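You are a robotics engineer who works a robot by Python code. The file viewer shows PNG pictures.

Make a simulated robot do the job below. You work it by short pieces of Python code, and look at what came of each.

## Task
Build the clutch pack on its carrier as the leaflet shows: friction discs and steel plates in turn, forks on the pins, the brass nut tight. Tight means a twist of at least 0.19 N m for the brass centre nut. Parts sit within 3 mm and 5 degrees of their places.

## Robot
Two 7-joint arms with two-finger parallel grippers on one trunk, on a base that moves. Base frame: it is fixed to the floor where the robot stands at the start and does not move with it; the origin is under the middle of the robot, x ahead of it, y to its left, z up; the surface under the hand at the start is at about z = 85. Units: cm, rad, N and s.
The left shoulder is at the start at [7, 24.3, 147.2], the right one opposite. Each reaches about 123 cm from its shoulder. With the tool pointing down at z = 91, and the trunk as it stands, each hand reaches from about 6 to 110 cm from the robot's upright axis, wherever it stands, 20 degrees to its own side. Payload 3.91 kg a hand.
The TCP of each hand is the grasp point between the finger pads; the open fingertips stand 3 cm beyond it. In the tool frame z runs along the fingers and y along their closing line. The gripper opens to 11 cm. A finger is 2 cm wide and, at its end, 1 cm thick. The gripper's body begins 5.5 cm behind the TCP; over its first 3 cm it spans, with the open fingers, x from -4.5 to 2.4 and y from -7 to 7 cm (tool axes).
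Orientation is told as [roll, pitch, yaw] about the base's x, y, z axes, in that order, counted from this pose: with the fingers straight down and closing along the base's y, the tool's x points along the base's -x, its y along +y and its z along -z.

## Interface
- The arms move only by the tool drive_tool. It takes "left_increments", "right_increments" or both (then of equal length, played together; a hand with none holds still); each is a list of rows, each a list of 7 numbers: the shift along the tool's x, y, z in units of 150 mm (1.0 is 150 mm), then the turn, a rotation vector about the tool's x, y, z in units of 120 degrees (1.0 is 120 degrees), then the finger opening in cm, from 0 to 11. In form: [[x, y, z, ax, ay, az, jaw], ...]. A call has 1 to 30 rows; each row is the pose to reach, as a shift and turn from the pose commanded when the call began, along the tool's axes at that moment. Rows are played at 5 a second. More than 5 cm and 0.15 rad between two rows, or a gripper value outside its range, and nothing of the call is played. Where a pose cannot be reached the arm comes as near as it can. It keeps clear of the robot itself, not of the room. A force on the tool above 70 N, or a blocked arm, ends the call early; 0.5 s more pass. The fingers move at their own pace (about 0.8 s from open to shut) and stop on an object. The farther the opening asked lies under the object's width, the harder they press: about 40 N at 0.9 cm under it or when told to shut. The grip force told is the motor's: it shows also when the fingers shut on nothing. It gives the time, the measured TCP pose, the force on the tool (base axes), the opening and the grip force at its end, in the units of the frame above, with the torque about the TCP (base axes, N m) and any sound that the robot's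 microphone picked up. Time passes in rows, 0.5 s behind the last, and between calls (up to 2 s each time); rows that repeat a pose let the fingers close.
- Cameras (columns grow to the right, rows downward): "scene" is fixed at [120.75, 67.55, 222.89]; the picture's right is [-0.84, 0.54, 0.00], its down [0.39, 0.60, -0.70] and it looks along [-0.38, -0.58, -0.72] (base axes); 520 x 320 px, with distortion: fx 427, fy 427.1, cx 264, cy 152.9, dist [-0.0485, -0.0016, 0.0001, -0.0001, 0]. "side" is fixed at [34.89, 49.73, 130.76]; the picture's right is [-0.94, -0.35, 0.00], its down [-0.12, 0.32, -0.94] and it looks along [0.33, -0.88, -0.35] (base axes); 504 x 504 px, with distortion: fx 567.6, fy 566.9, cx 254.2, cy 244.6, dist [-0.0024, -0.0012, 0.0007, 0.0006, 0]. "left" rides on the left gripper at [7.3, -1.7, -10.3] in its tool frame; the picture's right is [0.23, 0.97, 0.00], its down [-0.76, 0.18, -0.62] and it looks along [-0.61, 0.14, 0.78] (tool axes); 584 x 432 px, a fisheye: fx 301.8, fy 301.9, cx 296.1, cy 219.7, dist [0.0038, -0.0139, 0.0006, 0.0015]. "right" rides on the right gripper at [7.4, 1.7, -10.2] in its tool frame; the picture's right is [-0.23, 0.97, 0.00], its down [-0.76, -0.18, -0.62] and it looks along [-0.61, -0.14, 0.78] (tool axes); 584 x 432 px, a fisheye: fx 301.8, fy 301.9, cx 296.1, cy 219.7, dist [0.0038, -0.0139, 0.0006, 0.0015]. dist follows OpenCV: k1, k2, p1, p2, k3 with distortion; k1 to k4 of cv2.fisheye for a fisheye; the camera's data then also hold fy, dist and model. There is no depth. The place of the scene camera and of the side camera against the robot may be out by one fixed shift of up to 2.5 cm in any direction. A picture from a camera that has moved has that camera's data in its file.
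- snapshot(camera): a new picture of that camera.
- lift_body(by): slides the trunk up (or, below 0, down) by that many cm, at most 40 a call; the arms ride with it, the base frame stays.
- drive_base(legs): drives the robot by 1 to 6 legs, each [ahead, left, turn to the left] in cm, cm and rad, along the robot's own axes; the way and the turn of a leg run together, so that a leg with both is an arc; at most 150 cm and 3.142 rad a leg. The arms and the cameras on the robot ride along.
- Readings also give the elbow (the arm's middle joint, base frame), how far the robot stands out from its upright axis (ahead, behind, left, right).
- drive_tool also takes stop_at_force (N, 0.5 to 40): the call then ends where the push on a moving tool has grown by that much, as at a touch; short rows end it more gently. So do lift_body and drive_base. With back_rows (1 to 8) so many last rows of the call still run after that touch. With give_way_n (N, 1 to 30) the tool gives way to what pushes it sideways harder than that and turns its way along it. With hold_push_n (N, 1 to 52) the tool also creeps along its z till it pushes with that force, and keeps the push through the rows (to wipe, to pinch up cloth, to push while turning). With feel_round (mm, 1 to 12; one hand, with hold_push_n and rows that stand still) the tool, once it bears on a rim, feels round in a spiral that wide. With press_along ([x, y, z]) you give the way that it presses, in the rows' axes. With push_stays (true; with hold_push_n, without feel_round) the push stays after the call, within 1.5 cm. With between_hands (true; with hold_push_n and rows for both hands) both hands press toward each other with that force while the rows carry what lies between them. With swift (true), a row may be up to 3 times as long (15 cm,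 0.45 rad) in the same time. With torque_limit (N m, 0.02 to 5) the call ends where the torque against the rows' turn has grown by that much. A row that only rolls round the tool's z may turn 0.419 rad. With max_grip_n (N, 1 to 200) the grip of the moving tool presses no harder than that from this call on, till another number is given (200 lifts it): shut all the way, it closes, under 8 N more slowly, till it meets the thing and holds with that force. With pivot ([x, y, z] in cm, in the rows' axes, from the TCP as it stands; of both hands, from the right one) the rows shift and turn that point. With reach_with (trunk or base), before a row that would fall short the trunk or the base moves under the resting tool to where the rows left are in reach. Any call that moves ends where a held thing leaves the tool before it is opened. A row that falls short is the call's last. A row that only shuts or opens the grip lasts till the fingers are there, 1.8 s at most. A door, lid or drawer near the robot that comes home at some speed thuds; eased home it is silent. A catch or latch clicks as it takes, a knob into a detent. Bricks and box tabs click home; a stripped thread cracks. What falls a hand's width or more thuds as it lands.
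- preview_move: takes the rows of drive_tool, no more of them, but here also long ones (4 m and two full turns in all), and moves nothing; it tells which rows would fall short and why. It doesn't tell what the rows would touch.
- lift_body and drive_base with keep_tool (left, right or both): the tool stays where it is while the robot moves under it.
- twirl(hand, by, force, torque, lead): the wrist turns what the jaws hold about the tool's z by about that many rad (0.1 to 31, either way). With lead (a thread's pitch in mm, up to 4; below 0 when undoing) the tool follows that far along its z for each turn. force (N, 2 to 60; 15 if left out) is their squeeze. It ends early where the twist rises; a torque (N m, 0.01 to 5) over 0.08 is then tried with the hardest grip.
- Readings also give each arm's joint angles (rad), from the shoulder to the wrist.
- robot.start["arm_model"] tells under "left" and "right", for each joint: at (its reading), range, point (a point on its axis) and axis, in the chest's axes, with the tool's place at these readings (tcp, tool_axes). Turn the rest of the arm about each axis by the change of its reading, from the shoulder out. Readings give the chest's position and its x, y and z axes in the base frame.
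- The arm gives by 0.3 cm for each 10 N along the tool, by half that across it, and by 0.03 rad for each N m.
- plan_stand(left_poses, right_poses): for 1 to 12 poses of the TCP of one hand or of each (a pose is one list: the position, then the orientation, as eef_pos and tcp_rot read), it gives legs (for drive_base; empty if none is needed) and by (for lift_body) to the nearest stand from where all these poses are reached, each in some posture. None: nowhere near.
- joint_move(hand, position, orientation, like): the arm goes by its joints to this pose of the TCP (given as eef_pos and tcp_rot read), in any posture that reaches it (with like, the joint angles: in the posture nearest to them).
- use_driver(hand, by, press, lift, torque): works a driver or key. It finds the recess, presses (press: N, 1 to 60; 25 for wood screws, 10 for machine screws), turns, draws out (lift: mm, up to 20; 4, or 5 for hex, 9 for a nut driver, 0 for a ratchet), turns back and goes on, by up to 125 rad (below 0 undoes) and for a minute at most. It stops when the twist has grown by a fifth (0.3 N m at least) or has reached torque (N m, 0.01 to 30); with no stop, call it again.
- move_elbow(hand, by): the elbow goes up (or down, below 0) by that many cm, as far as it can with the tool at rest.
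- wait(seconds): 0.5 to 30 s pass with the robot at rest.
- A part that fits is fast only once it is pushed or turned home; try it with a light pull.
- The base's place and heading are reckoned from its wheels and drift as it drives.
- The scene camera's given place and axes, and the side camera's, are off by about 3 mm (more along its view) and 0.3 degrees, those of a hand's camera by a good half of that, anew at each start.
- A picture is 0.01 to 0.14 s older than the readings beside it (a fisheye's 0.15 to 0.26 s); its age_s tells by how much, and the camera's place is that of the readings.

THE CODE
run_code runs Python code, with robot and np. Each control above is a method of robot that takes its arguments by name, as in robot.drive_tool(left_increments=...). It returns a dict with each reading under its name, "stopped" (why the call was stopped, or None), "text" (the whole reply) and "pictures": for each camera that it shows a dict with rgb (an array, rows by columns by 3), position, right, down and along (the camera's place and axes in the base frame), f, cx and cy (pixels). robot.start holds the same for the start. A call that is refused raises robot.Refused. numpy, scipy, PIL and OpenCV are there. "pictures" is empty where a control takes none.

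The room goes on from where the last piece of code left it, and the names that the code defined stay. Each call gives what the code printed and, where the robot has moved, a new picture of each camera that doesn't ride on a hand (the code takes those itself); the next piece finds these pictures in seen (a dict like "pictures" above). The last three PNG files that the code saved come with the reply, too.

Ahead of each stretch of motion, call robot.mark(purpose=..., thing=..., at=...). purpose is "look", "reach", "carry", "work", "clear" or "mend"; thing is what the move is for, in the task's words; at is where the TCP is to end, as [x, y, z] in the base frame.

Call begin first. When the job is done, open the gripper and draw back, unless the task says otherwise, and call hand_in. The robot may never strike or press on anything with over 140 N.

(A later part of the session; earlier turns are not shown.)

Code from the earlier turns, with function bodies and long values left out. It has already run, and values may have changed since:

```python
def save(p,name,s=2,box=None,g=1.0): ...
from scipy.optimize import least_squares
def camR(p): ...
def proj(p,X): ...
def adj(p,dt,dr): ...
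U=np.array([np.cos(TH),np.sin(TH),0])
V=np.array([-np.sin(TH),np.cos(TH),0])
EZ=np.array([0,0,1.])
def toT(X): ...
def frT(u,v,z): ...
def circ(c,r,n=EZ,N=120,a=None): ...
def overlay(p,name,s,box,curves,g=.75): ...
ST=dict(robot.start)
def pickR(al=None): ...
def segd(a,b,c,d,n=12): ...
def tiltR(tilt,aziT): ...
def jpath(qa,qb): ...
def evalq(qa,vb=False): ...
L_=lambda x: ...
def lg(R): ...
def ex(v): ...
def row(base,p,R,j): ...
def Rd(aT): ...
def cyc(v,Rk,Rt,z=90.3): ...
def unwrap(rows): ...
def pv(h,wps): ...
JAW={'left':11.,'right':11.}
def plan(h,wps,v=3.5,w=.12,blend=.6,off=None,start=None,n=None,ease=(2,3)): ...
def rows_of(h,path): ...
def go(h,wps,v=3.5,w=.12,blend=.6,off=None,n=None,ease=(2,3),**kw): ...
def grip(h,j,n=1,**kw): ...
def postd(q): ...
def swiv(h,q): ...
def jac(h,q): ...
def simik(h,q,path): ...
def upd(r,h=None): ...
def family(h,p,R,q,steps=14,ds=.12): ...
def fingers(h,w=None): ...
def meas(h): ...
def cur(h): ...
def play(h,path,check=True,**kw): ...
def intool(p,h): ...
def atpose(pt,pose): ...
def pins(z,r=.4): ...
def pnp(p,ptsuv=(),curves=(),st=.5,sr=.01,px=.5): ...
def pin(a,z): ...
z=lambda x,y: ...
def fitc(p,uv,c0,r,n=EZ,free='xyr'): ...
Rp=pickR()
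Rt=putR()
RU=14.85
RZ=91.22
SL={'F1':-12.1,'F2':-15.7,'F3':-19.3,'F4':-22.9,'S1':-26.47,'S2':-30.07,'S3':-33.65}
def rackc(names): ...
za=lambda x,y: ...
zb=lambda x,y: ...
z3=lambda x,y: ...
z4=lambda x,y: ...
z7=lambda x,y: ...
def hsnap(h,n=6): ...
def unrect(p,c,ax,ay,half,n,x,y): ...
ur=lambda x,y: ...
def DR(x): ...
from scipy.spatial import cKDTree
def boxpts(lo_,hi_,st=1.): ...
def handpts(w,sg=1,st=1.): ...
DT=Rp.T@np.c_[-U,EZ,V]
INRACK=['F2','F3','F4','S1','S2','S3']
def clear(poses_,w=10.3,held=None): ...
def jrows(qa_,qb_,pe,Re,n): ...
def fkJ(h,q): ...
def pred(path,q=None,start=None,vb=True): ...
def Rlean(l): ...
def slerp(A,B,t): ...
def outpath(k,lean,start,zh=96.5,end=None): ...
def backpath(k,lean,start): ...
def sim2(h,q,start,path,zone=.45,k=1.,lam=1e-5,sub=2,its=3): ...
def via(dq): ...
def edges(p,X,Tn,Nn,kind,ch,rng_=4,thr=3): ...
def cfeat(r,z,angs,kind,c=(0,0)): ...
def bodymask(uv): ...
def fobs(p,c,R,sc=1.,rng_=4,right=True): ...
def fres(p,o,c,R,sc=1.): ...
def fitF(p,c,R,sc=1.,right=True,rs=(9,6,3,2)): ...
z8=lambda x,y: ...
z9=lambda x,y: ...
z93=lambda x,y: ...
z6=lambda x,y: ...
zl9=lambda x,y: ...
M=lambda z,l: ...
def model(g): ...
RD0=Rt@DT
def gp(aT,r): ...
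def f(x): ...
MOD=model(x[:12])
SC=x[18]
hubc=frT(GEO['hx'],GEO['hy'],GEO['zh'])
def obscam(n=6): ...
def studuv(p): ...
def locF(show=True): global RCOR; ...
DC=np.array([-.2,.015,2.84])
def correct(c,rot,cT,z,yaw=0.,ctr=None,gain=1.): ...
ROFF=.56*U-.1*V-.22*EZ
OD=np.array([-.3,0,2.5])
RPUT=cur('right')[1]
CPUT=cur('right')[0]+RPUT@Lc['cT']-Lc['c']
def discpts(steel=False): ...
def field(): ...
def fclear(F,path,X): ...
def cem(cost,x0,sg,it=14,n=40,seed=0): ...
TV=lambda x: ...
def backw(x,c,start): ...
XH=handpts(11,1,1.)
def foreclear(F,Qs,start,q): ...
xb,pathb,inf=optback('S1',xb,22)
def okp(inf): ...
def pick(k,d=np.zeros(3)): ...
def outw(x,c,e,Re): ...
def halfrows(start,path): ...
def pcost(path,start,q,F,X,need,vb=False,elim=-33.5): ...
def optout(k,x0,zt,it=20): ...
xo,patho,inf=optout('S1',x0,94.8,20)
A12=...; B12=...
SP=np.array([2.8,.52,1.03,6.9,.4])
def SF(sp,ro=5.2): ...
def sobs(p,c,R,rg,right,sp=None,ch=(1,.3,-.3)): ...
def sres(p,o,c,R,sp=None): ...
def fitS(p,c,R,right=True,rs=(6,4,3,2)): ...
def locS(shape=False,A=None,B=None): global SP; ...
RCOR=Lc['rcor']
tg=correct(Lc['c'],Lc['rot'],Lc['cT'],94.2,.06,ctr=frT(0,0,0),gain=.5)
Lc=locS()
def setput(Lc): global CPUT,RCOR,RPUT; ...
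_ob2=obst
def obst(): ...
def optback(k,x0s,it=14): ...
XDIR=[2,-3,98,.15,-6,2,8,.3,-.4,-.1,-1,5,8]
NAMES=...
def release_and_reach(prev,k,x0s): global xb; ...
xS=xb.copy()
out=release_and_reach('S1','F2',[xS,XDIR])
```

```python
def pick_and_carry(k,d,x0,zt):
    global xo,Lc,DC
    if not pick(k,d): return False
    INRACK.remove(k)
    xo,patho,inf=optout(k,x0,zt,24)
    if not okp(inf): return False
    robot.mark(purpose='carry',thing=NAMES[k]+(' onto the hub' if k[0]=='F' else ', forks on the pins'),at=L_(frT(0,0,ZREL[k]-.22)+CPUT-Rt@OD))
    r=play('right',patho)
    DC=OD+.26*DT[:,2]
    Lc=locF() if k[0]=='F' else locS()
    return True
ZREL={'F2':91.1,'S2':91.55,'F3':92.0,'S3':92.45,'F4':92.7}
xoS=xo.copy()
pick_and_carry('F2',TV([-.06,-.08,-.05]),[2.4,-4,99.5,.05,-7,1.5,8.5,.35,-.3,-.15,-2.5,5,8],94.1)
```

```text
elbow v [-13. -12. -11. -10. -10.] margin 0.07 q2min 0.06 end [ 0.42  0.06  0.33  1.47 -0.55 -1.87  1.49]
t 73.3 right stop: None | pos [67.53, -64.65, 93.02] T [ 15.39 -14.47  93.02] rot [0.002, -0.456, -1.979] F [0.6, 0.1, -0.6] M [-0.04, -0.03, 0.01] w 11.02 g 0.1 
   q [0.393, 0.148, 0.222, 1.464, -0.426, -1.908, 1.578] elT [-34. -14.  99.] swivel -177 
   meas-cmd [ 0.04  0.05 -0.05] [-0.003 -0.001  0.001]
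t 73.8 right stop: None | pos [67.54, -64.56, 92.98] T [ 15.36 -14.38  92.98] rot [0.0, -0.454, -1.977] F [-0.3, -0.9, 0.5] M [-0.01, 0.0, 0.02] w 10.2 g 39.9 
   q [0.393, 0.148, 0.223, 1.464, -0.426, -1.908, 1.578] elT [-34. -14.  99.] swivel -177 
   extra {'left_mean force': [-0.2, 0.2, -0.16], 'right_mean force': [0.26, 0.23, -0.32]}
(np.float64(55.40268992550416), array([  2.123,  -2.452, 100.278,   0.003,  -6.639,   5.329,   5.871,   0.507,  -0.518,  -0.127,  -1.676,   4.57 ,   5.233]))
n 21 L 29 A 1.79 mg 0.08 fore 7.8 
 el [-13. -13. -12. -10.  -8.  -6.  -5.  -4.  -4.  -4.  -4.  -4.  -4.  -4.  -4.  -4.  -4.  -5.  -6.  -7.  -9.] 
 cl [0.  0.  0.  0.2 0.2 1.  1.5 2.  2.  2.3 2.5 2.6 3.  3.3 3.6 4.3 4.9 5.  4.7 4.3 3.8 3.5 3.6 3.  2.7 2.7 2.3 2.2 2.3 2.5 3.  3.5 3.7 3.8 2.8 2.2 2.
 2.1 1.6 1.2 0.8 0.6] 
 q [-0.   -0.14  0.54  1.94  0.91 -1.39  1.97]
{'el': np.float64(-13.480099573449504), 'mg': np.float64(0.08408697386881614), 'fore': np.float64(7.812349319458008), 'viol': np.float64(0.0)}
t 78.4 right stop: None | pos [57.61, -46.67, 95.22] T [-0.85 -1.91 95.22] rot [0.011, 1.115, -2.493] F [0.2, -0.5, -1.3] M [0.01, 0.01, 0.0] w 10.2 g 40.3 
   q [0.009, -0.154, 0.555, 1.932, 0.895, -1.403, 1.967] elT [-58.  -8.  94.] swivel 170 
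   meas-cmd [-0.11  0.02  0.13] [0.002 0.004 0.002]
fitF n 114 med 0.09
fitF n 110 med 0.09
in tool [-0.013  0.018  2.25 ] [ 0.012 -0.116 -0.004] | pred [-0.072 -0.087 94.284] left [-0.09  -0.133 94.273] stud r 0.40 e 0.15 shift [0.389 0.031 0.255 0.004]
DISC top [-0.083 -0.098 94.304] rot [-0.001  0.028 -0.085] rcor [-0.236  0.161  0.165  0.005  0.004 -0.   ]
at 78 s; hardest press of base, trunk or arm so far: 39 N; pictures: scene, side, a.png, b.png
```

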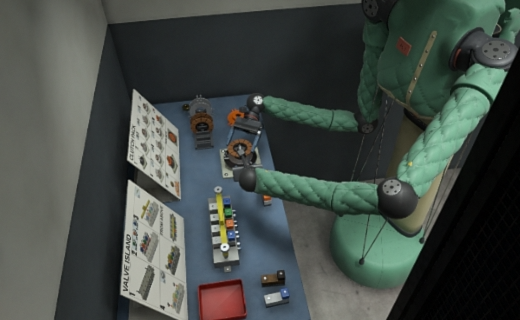

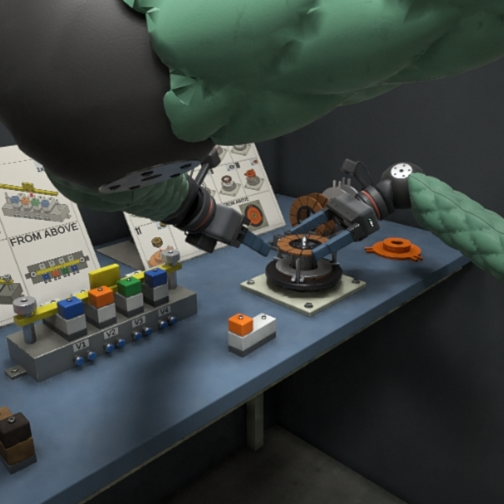

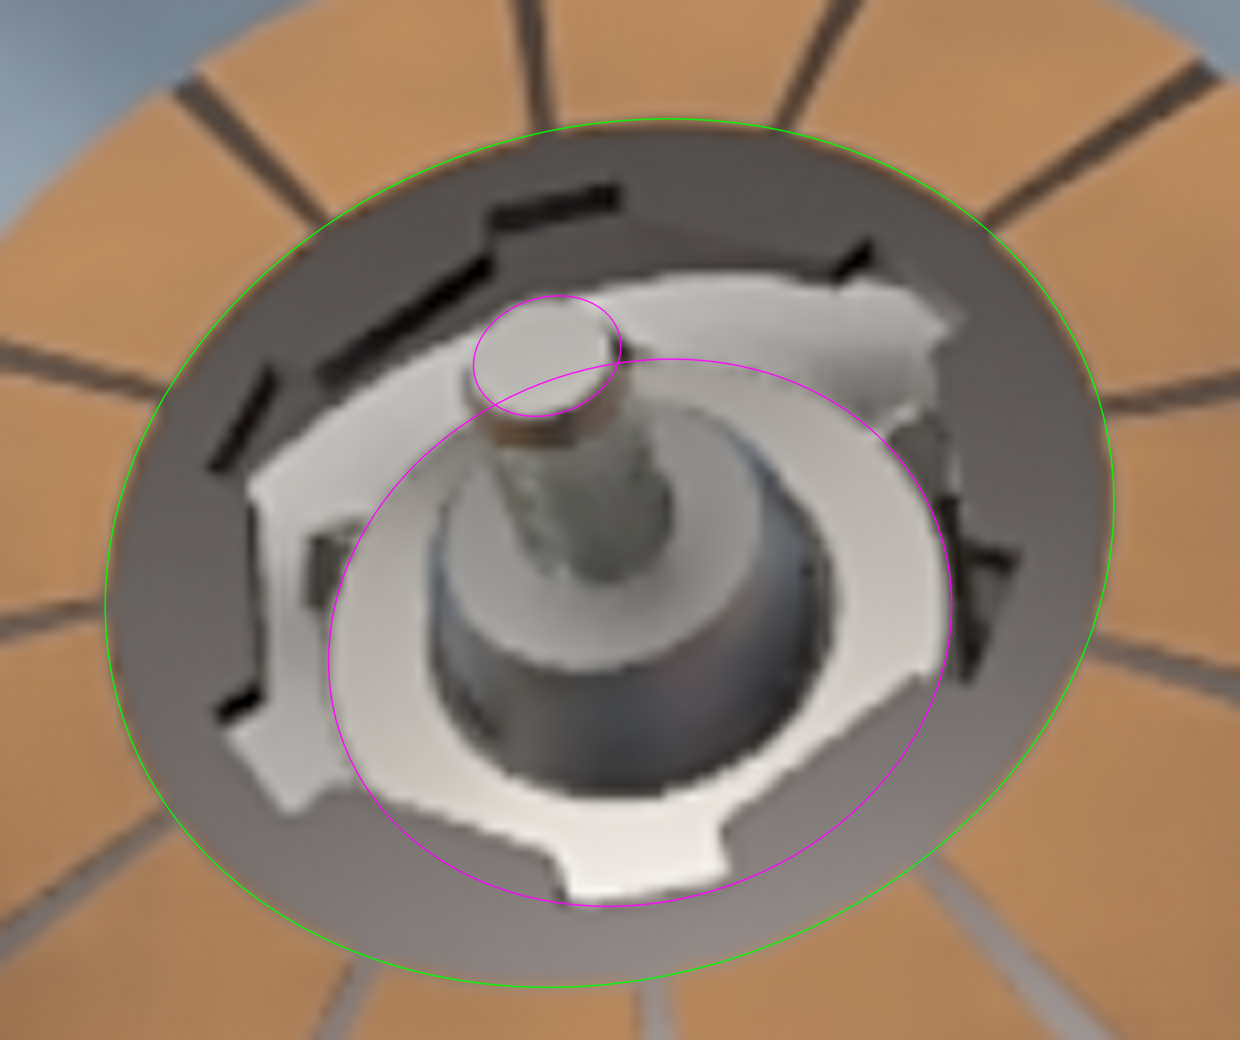

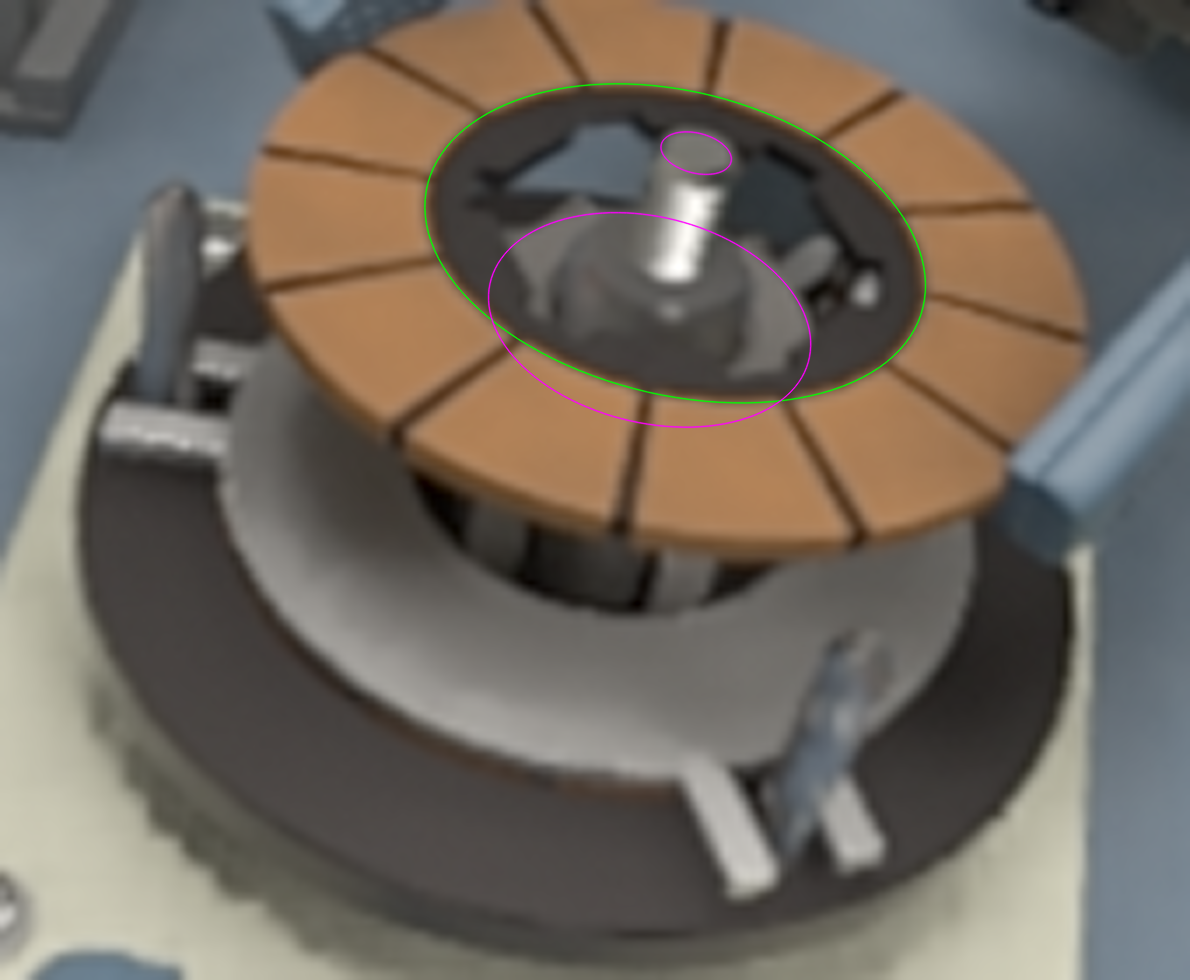

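```python
def lower(k,z1,dc=np.zeros(3)):
    global Lc,RCOR
    RCOR=Lc['rcor']
    tg=correct(Lc['c']+dc,Lc['rot'],Lc['cT'],z1,.22 if k[0]=='F' else .06,ctr=hubc if k[0]=='F' else frT(0,0,0),gain=.8)
    r=go('right',[tg,(tg[0]-(z1-ZREL[k])*EZ,tg[1])],off=Lc['cT'],v=.45,ease=(1,2),blend=0,stop_at_force=4)
    Lc=locF() if k[0]=='F' else locS()
ZREL['F2']=91.2
lower('F2',93.8,TV([.015,-.01,0]))
```

```text
t 80.7 right stop: None | pos [57.79, -46.73, 92.08] T [-0.66 -1.89 92.08] rot [0.011, 1.115, -2.495] F [-0.5, 0.3, -1.2] M [-0.03, -0.01, -0.01] w 10.2 g 40.1 
   q [0.0, -0.157, 0.557, 1.878, 0.908, -1.368, 1.916] elT [-59.  -8.  94.] swivel 169 
   meas-cmd [ 0.07 -0.05  0.06] [ 0.001  0.003 -0.005]
fitF n 101 med 0.1
fitF n 107 med 0.1
in tool [0.    0.021 2.229] [ 0.034 -0.115 -0.021] | pred [-0.034 -0.04  91.237] left [-0.07   0.044 91.132] stud r 0.42 e 0.17 shift [0.281 0.17  0.119 0.102]
DISC top [-0.072 -0.047 91.049] rot [-0.351 -0.092  0.036] rcor [-0.283  0.218 -0.004  0.001  0.003  0.   ]
at 81 s; hardest press of base, trunk or arm so far: 39 N; pictures: scene, side, a.png, b.png
```

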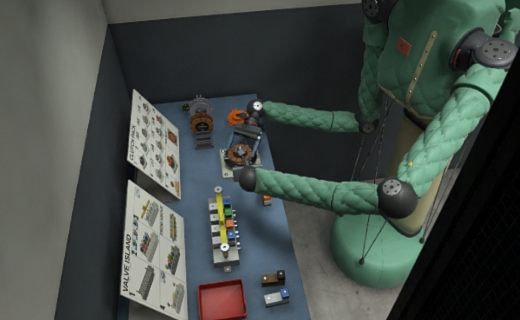

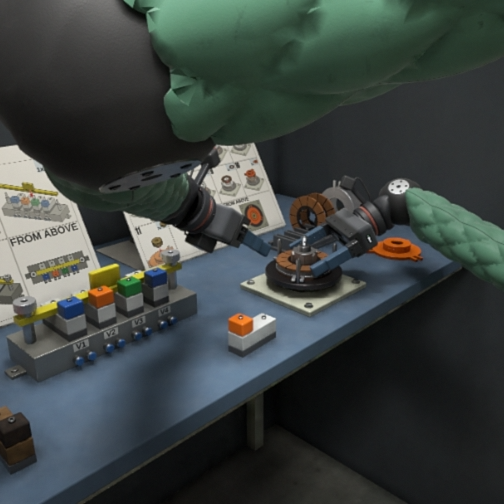

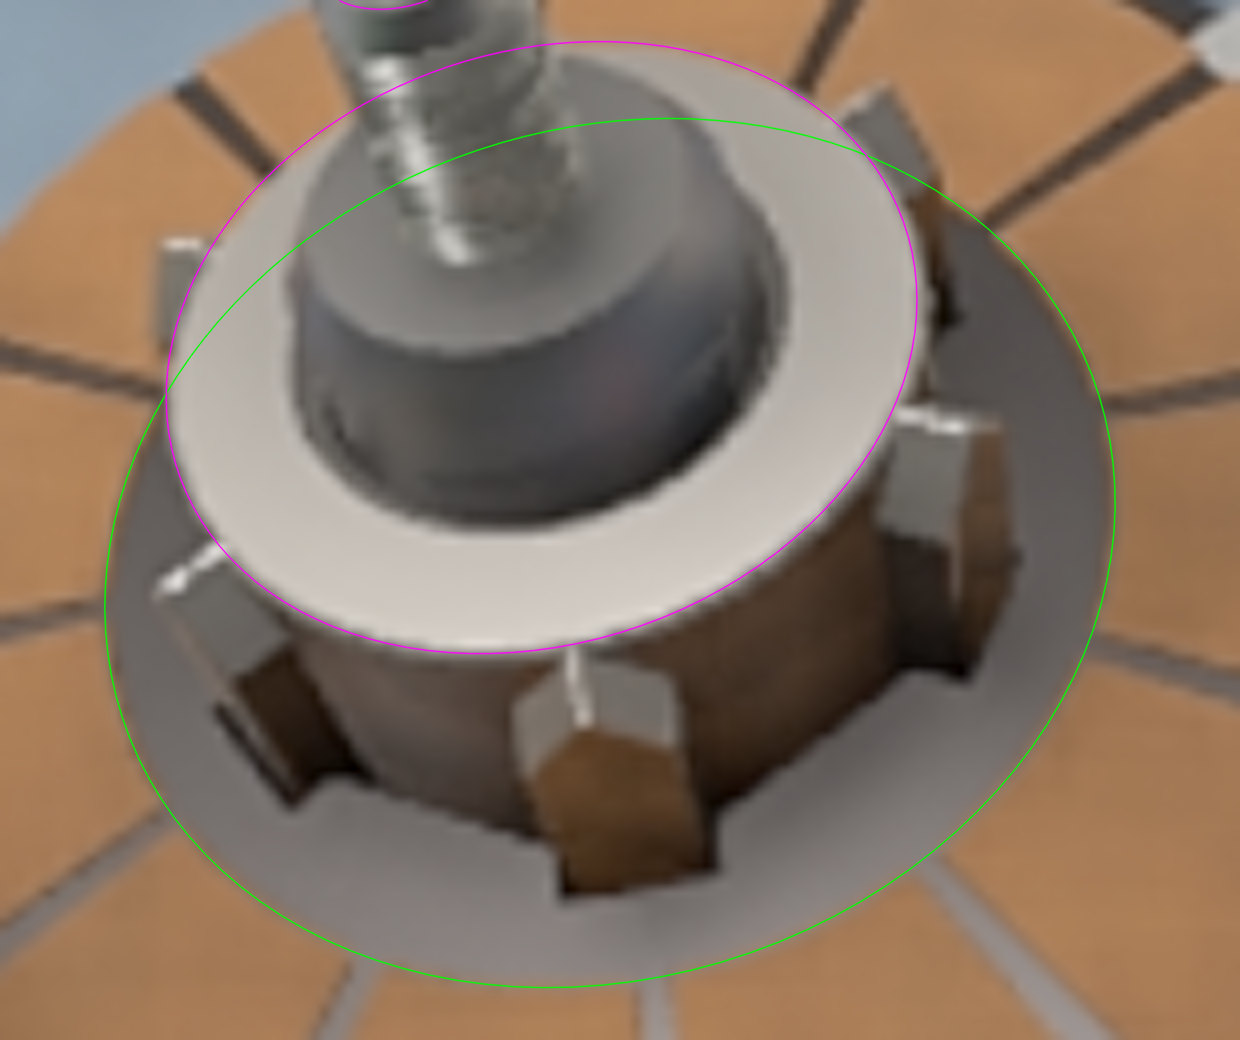

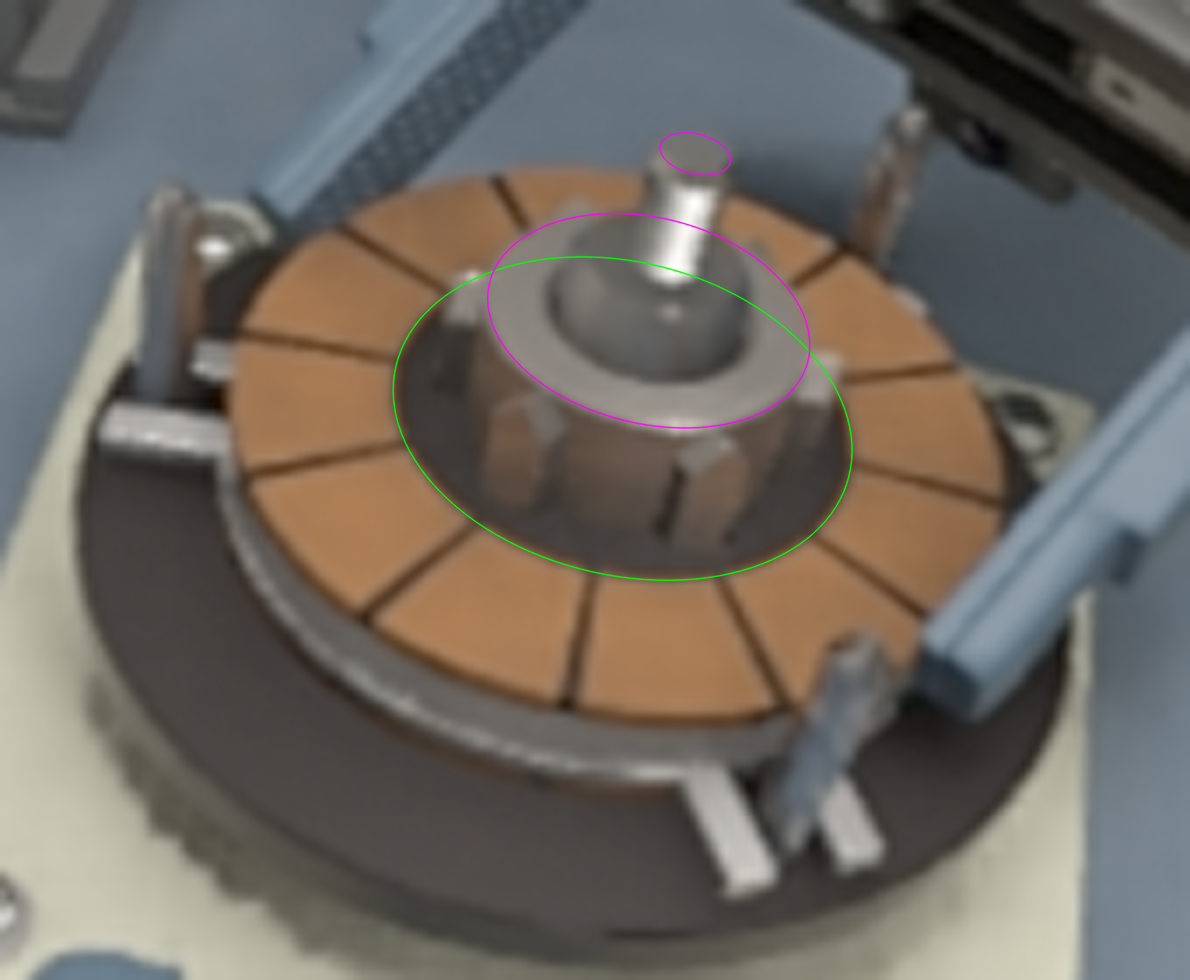

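```python
setput(Lc);xF=xb.copy();xoF=xo.copy()
x0=xS.copy();x0[5]+=3
out=release_and_reach('F2','S2',[x0,XDIR])
if out: cL,RL,_=fitF(out[1],frT(0,0,90.45),RD0,SC,False,(4,3,2,2));print(toT(cL),np.degrees(lg(RL@RD0.T)))
```

```text
put offset 0.3787616844498314 -0.08229274146584259 0.01418455491516113
(np.float64(64.98737274333985), array([ 3.97 , -9.335, 97.092,  0.033, -7.263, 12.161,  5.79 ,  0.628, -0.817, -0.103, -0.11 ,  3.29 , 12.688]))
n 22 L 34 A 2.04 mg 0.07 fore 9.7 
 el [-10. -12. -14. -16. -18. -19. -20. -21. -22. -23. -24. -25. -26. -28. -29. -31. -32. -33. -33. -33. -33. -33.] 
 cl [1.3 1.8 2.4 2.2 1.8 1.7 2.  1.8 1.7 2.  2.5 3.1 3.2 3.9 4.3 4.2 4.  3.8 3.8 3.9 3.8 3.9 4.  4.  3.9 3.5 2.9 2.5 2.3 1.8 1.6 1.8 2.3 2.4 1.6 1.5 1.
 0.8 0.5 0.6 0.7 0.7 0.7 0.8] 
 q [ 0.3   0.5   0.1   1.5  -0.   -1.94  1.71]
{'el': np.float64(-33.34465566609998), 'mg': np.float64(0.06517041338061191), 'fore': np.float64(9.6875), 'viol': np.float64(0.0)}
t 81.4 right stop: None | pos [57.75, -46.68, 92.06] T [-0.72 -1.86 92.06] rot [0.03, 1.116, -2.47] F [-0.5, 0.5, 0.3] M [0.01, 0.02, -0.01] w 11.03 g 0.1 
   q [-0.002, -0.154, 0.555, 1.878, 0.915, -1.368, 1.906] elT [-59.  -8.  93.] swivel 170 
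   extra {'left_mean force': [-0.12, -0.11, -0.03], 'right_mean force': [0.27, 0.12, -0.19]}
t 86.3 right stop: None | pos [61.81, -77.95, 96.12] T [ 15.42 -28.94  96.12] rot [0.002, -0.449, -1.981] F [1.0, 0.1, 1.0] M [0.02, 0.02, 0.03] w 11.03 g 0.1 
   q [0.3, 0.445, 0.166, 1.515, -0.089, -1.941, 1.635] elT [-33. -30. 102.] swivel -157 
   meas-cmd [ 0.01 -0.14  0.  ] [ 0.004 -0.004 -0.001]
fitF n 105 med 0.11
[ 0.002  0.147 90.44 ] [-0.264 -0.156  0.667]
at 86 s; hardest press of base, trunk or arm so far: 39 N; pictures: scene, side, a.png, b.png
```

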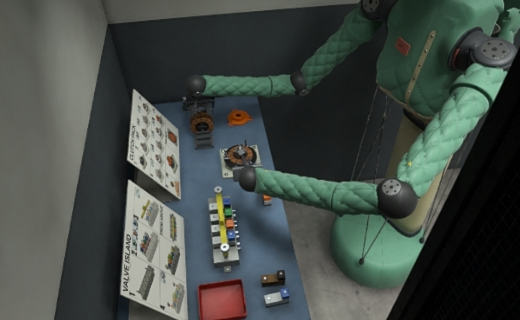

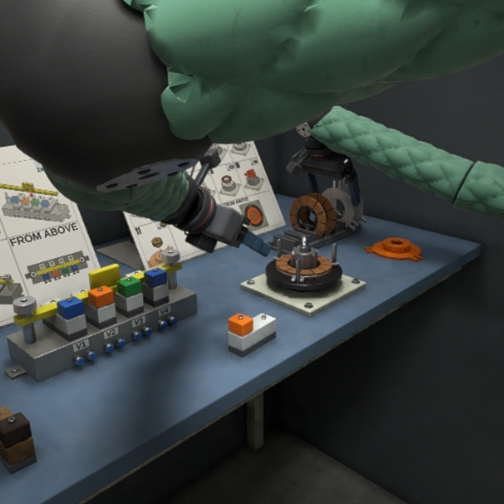

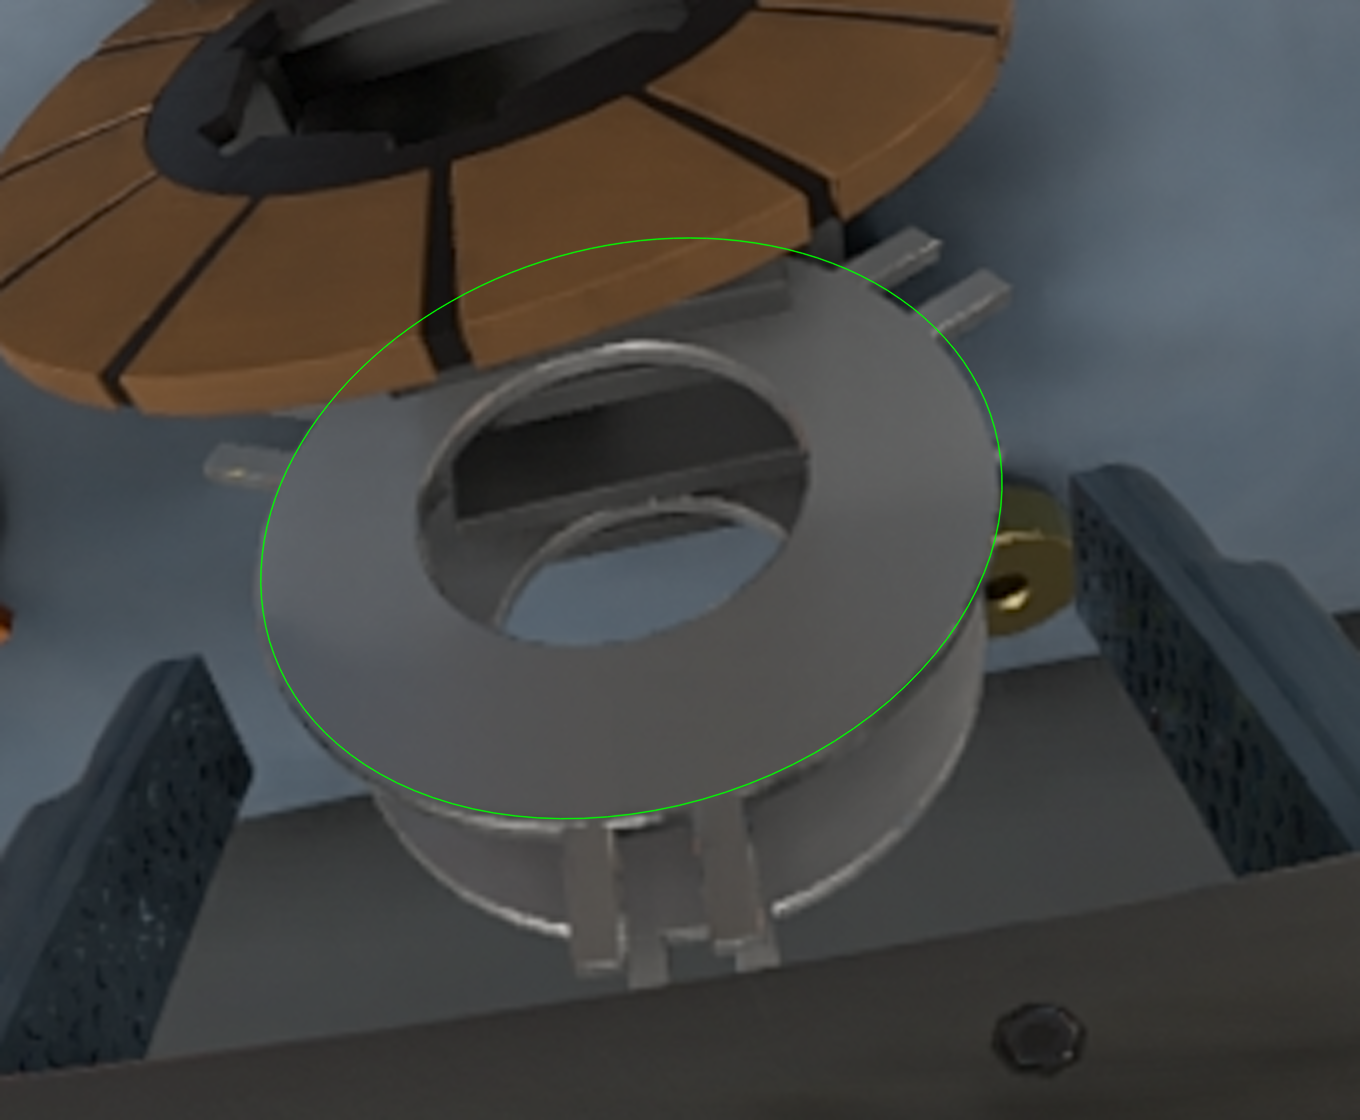

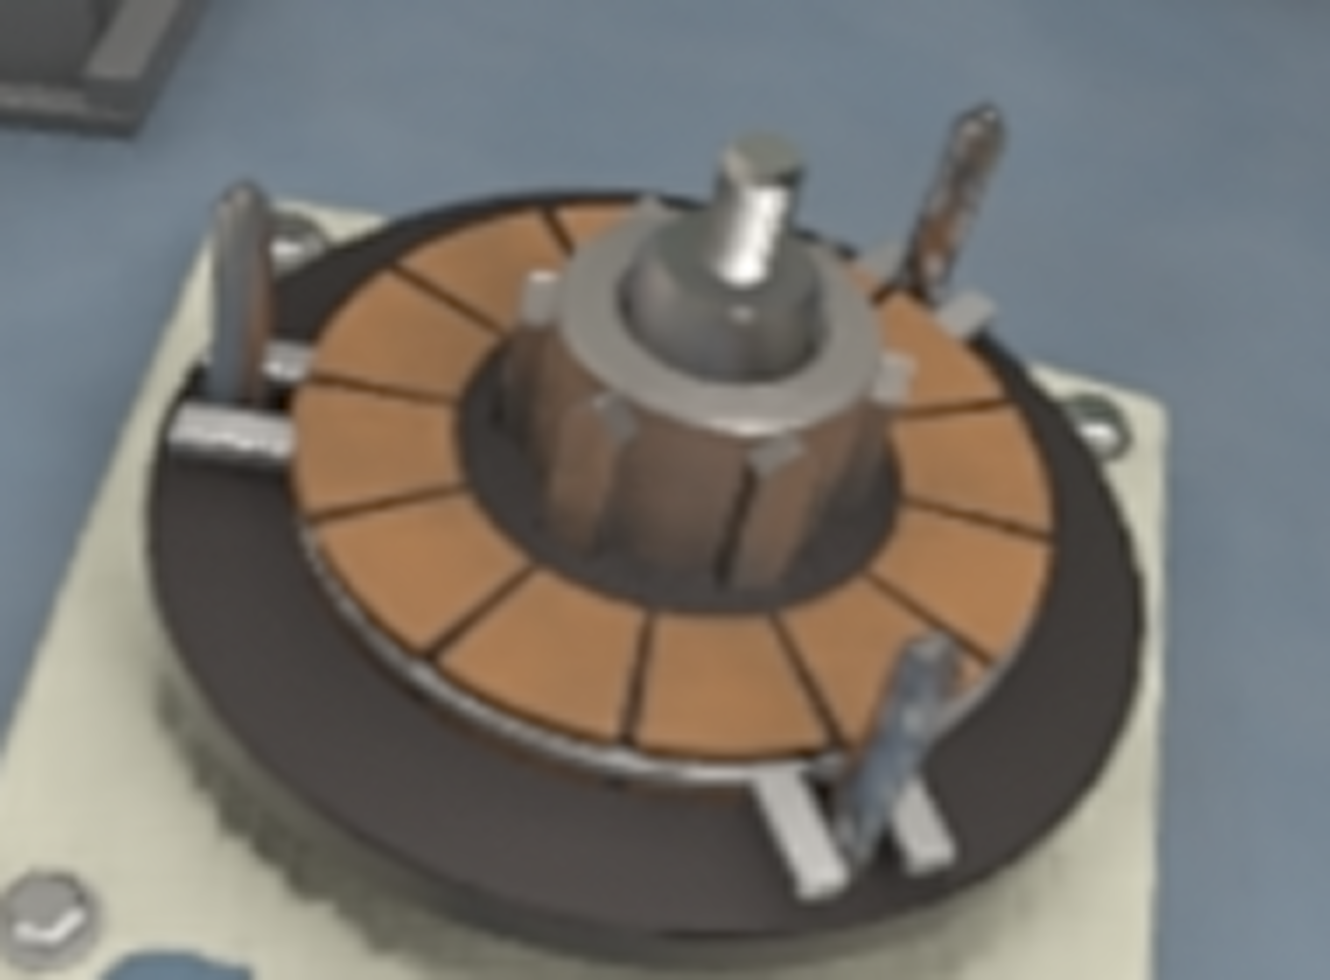

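```python
xS=xb.copy();ZREL['S2']=91.5
pick_and_carry('S2',TV([-.03,-.03,0]),xoS,94.6)
```

```text
elbow v [-30. -30. -30. -29. -29.] margin 0.07 q2min 0.42 end [ 0.29  0.42  0.18  1.48 -0.12 -1.89  1.63]
t 88.0 right stop: None | pos [61.93, -77.79, 93.13] T [ 15.47 -28.75  93.13] rot [0.001, -0.457, -1.979] F [-1.0, -0.1, 0.1] M [-0.01, -0.04, -0.01] w 11.03 g 0.0 
   q [0.29, 0.431, 0.161, 1.473, -0.103, -1.892, 1.649] elT [-34. -30. 101.] swivel -157 
   meas-cmd [0.09 0.08 0.01] [-0.003  0.001  0.001]
t 88.8 right stop: None | pos [61.94, -77.75, 93.13] T [ 15.46 -28.71  93.13] rot [-0.001, -0.457, -1.979] F [-0.5, -1.2, 1.8] M [-0.04, 0.01, 0.04] w 10.29 g 40.0 
   q [0.29, 0.431, 0.161, 1.473, -0.103, -1.892, 1.649] elT [-34. -30. 101.] swivel -157 
   extra {'left_mean force': [-0.04, -0.09, 0.07], 'right_mean force': [-0.17, -0.05, 0.26]}
(np.float64(67.00956004048057), array([ 1.502, -3.411, 99.671,  0.006, -8.33 ,  4.284,  9.51 ,  0.453, -0.302, -0.111, -2.725,  4.214,  3.73 ]))
n 20 L 42 A 1.69 mg 0.07 fore 9.7 
 el [-30. -30. -30. -30. -28. -27. -25. -23. -20. -17. -15. -13. -11.  -9.  -8.  -6.  -6.  -7.  -8. -10.] 
 cl [0.  0.  0.  0.2 0.  0.8 1.5 2.  2.8 3.5 3.5 2.8 2.2 2.  2.  2.3 2.5 3.  3.  3.2 3.8 4.7 5.4 6.1 5.3 4.7 4.4 3.4 2.7 3.  3.  3.2 2.5 2.1 1.9 2.  1.8
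 1.  0.8 0.6] 
 q [-0.   -0.13  0.53  1.95  0.9  -1.39  2.  ]
{'el': np.float64(-30.065805266986516), 'mg': np.float64(0.06744763245182872), 'fore': np.float64(9.678257942199707), 'viol': np.float64(0.0)}
t 93.2 right stop: None | pos [57.71, -46.67, 95.79] T [-0.76 -1.87 95.79] rot [0.019, 1.113, -2.483] F [0.1, -0.4, -1.8] M [-0.03, 0.05, -0.02] w 10.29 g 40.1 
   q [0.007, -0.143, 0.545, 1.941, 0.899, -1.405, 1.981] elT [-58.  -9.  94.] swivel 170 
   meas-cmd [-0.08  0.04  0.03] [-0.003  0.002  0.001]
fitS n 67 med 0.1
fitS n 51 med 0.08
in tool [-0.092  0.025  2.36 ] [-0.073 -0.088  0.062] | pred [-0.022 -0.028 94.635] left [ 0.033  0.06  94.945] stud r 0.40 e 0.06 shift [0.342 0.154 0.227 0.105]
PLATE top [ 0.032 -0.043 94.868] rot [-0.329 -0.049  0.202] rcor [-0.199  0.184  0.255 -0.     0.005  0.001]
at 93 s; hardest press of base, trunk or arm so far: 39 N; pictures: scene, side, a.png, b.png
```

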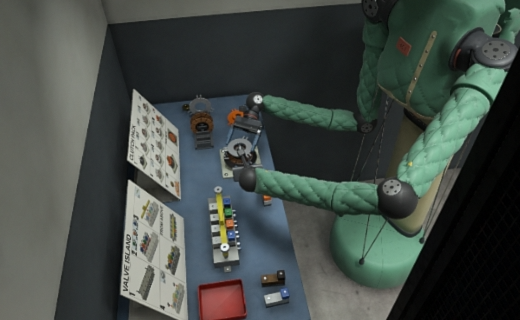

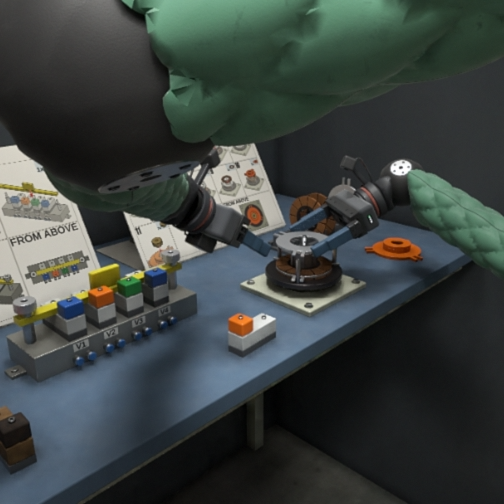

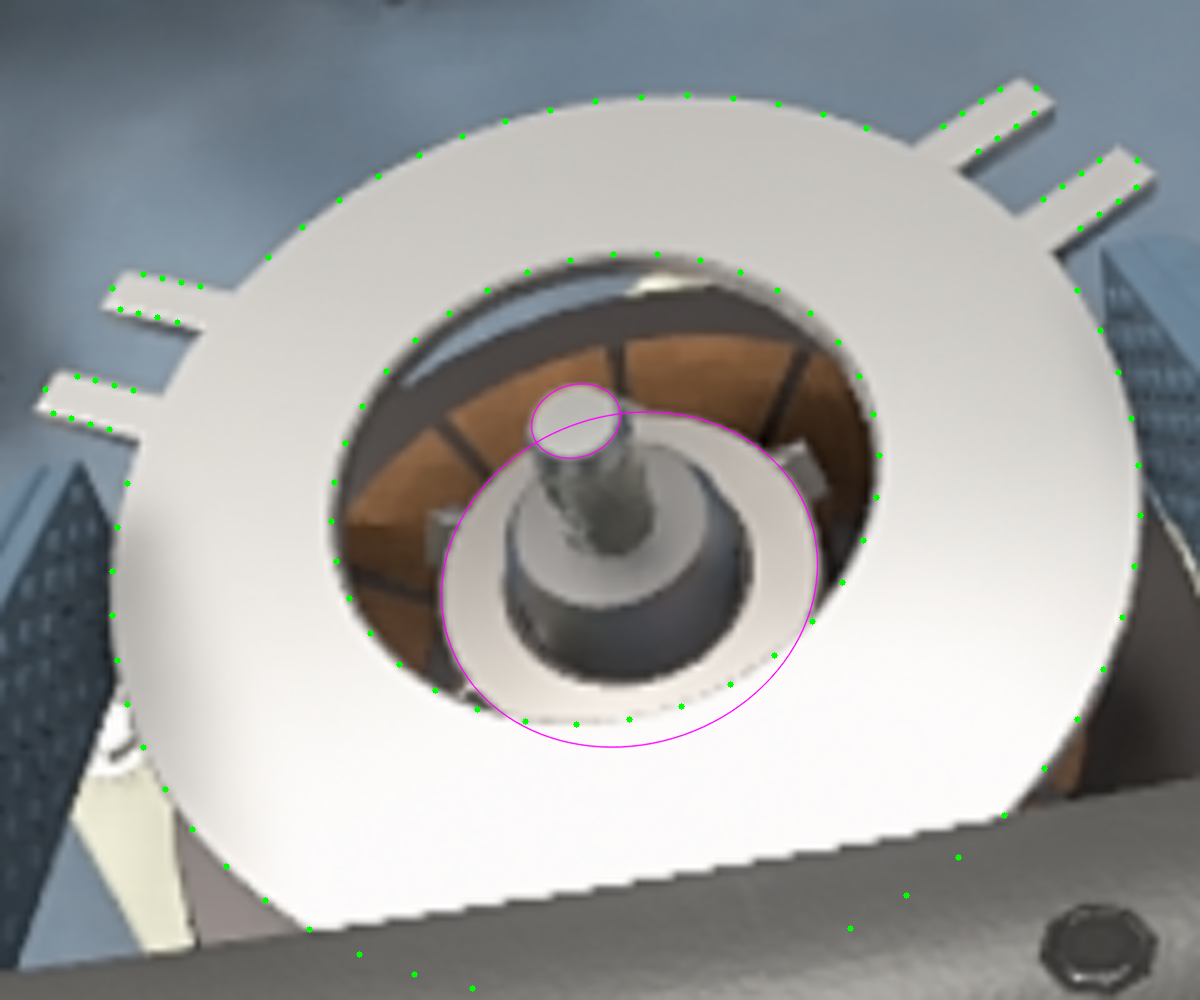

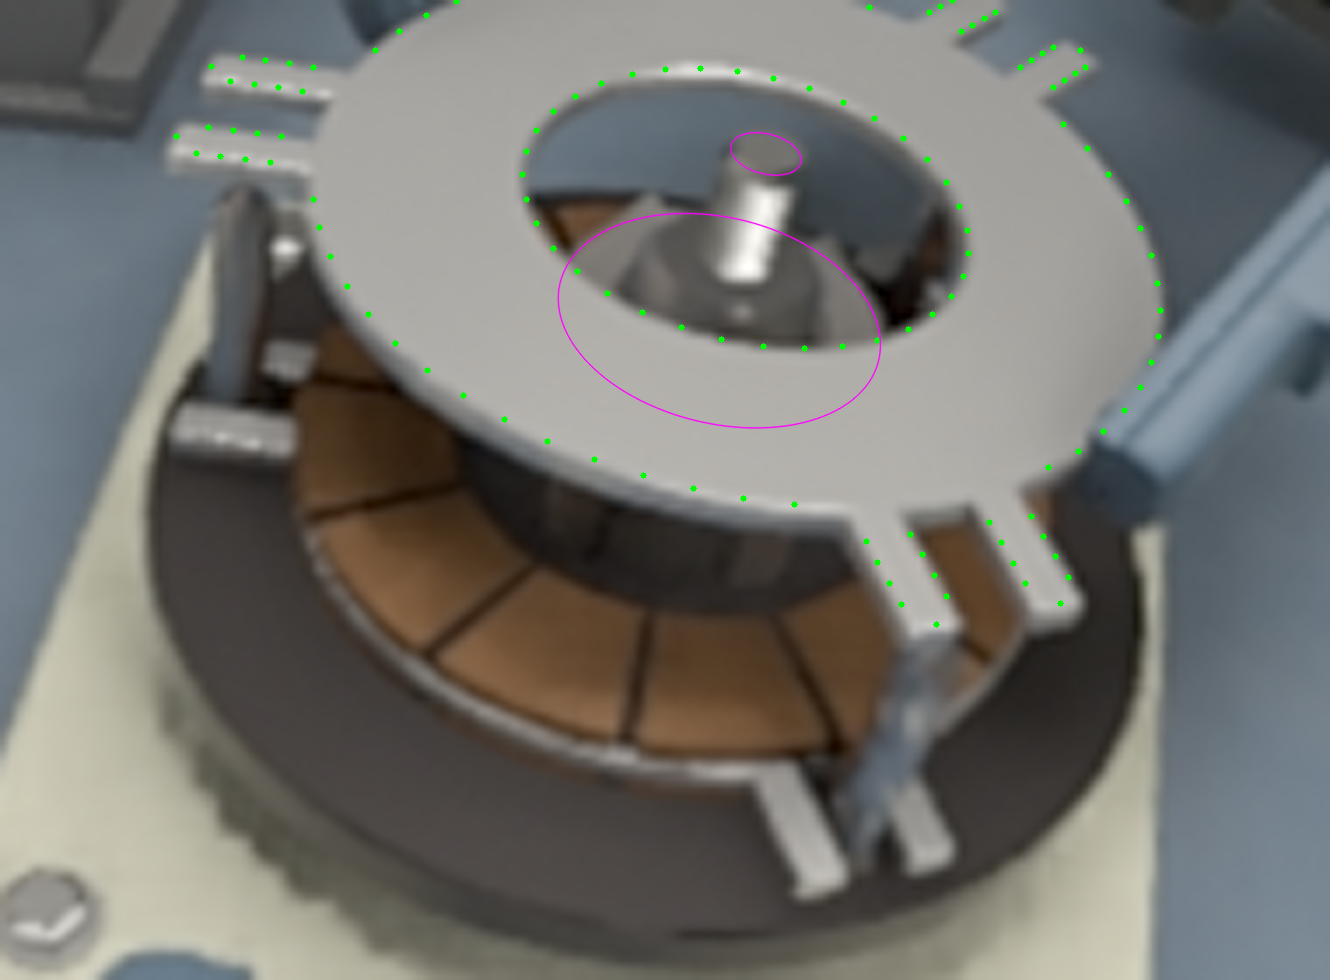

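```python
xoS=xo.copy();lower('S2',94.2,TV([-.03,0,0]))
```

```text
t 95.3 right stop: None | pos [57.75, -46.61, 92.38] T [-0.75 -1.79 92.38] rot [0.008, 1.12, -2.494] F [0.7, -0.1, -2.0] M [-0.03, 0.02, -0.01] w 10.29 g 39.9 
   q [-0.003, -0.147, 0.55, 1.883, 0.922, -1.367, 1.925] elT [-59.  -8.  93.] swivel 170 
   meas-cmd [-0.04  0.06 -0.01] [ 0.001 -0.     0.002]
fitS n 65 med 0.1
fitS n 64 med 0.11
in tool [-0.066  0.023  2.347] [ 0.333 -0.021  0.03 ] | pred [ 0.018  0.017 91.529] left [-0.056  0.066 91.532] stud r 0.43 e 0.18 shift [0.29  0.172 0.199 0.109]
PLATE top [-0.052 -0.018 91.461] rot [-0.098  0.199  0.182] rcor [-0.269  0.101  0.152  0.005  0.005  0.003]
at 95 s; hardest press of base, trunk or arm so far: 39 N; pictures: scene, side, a.png, b.png
```

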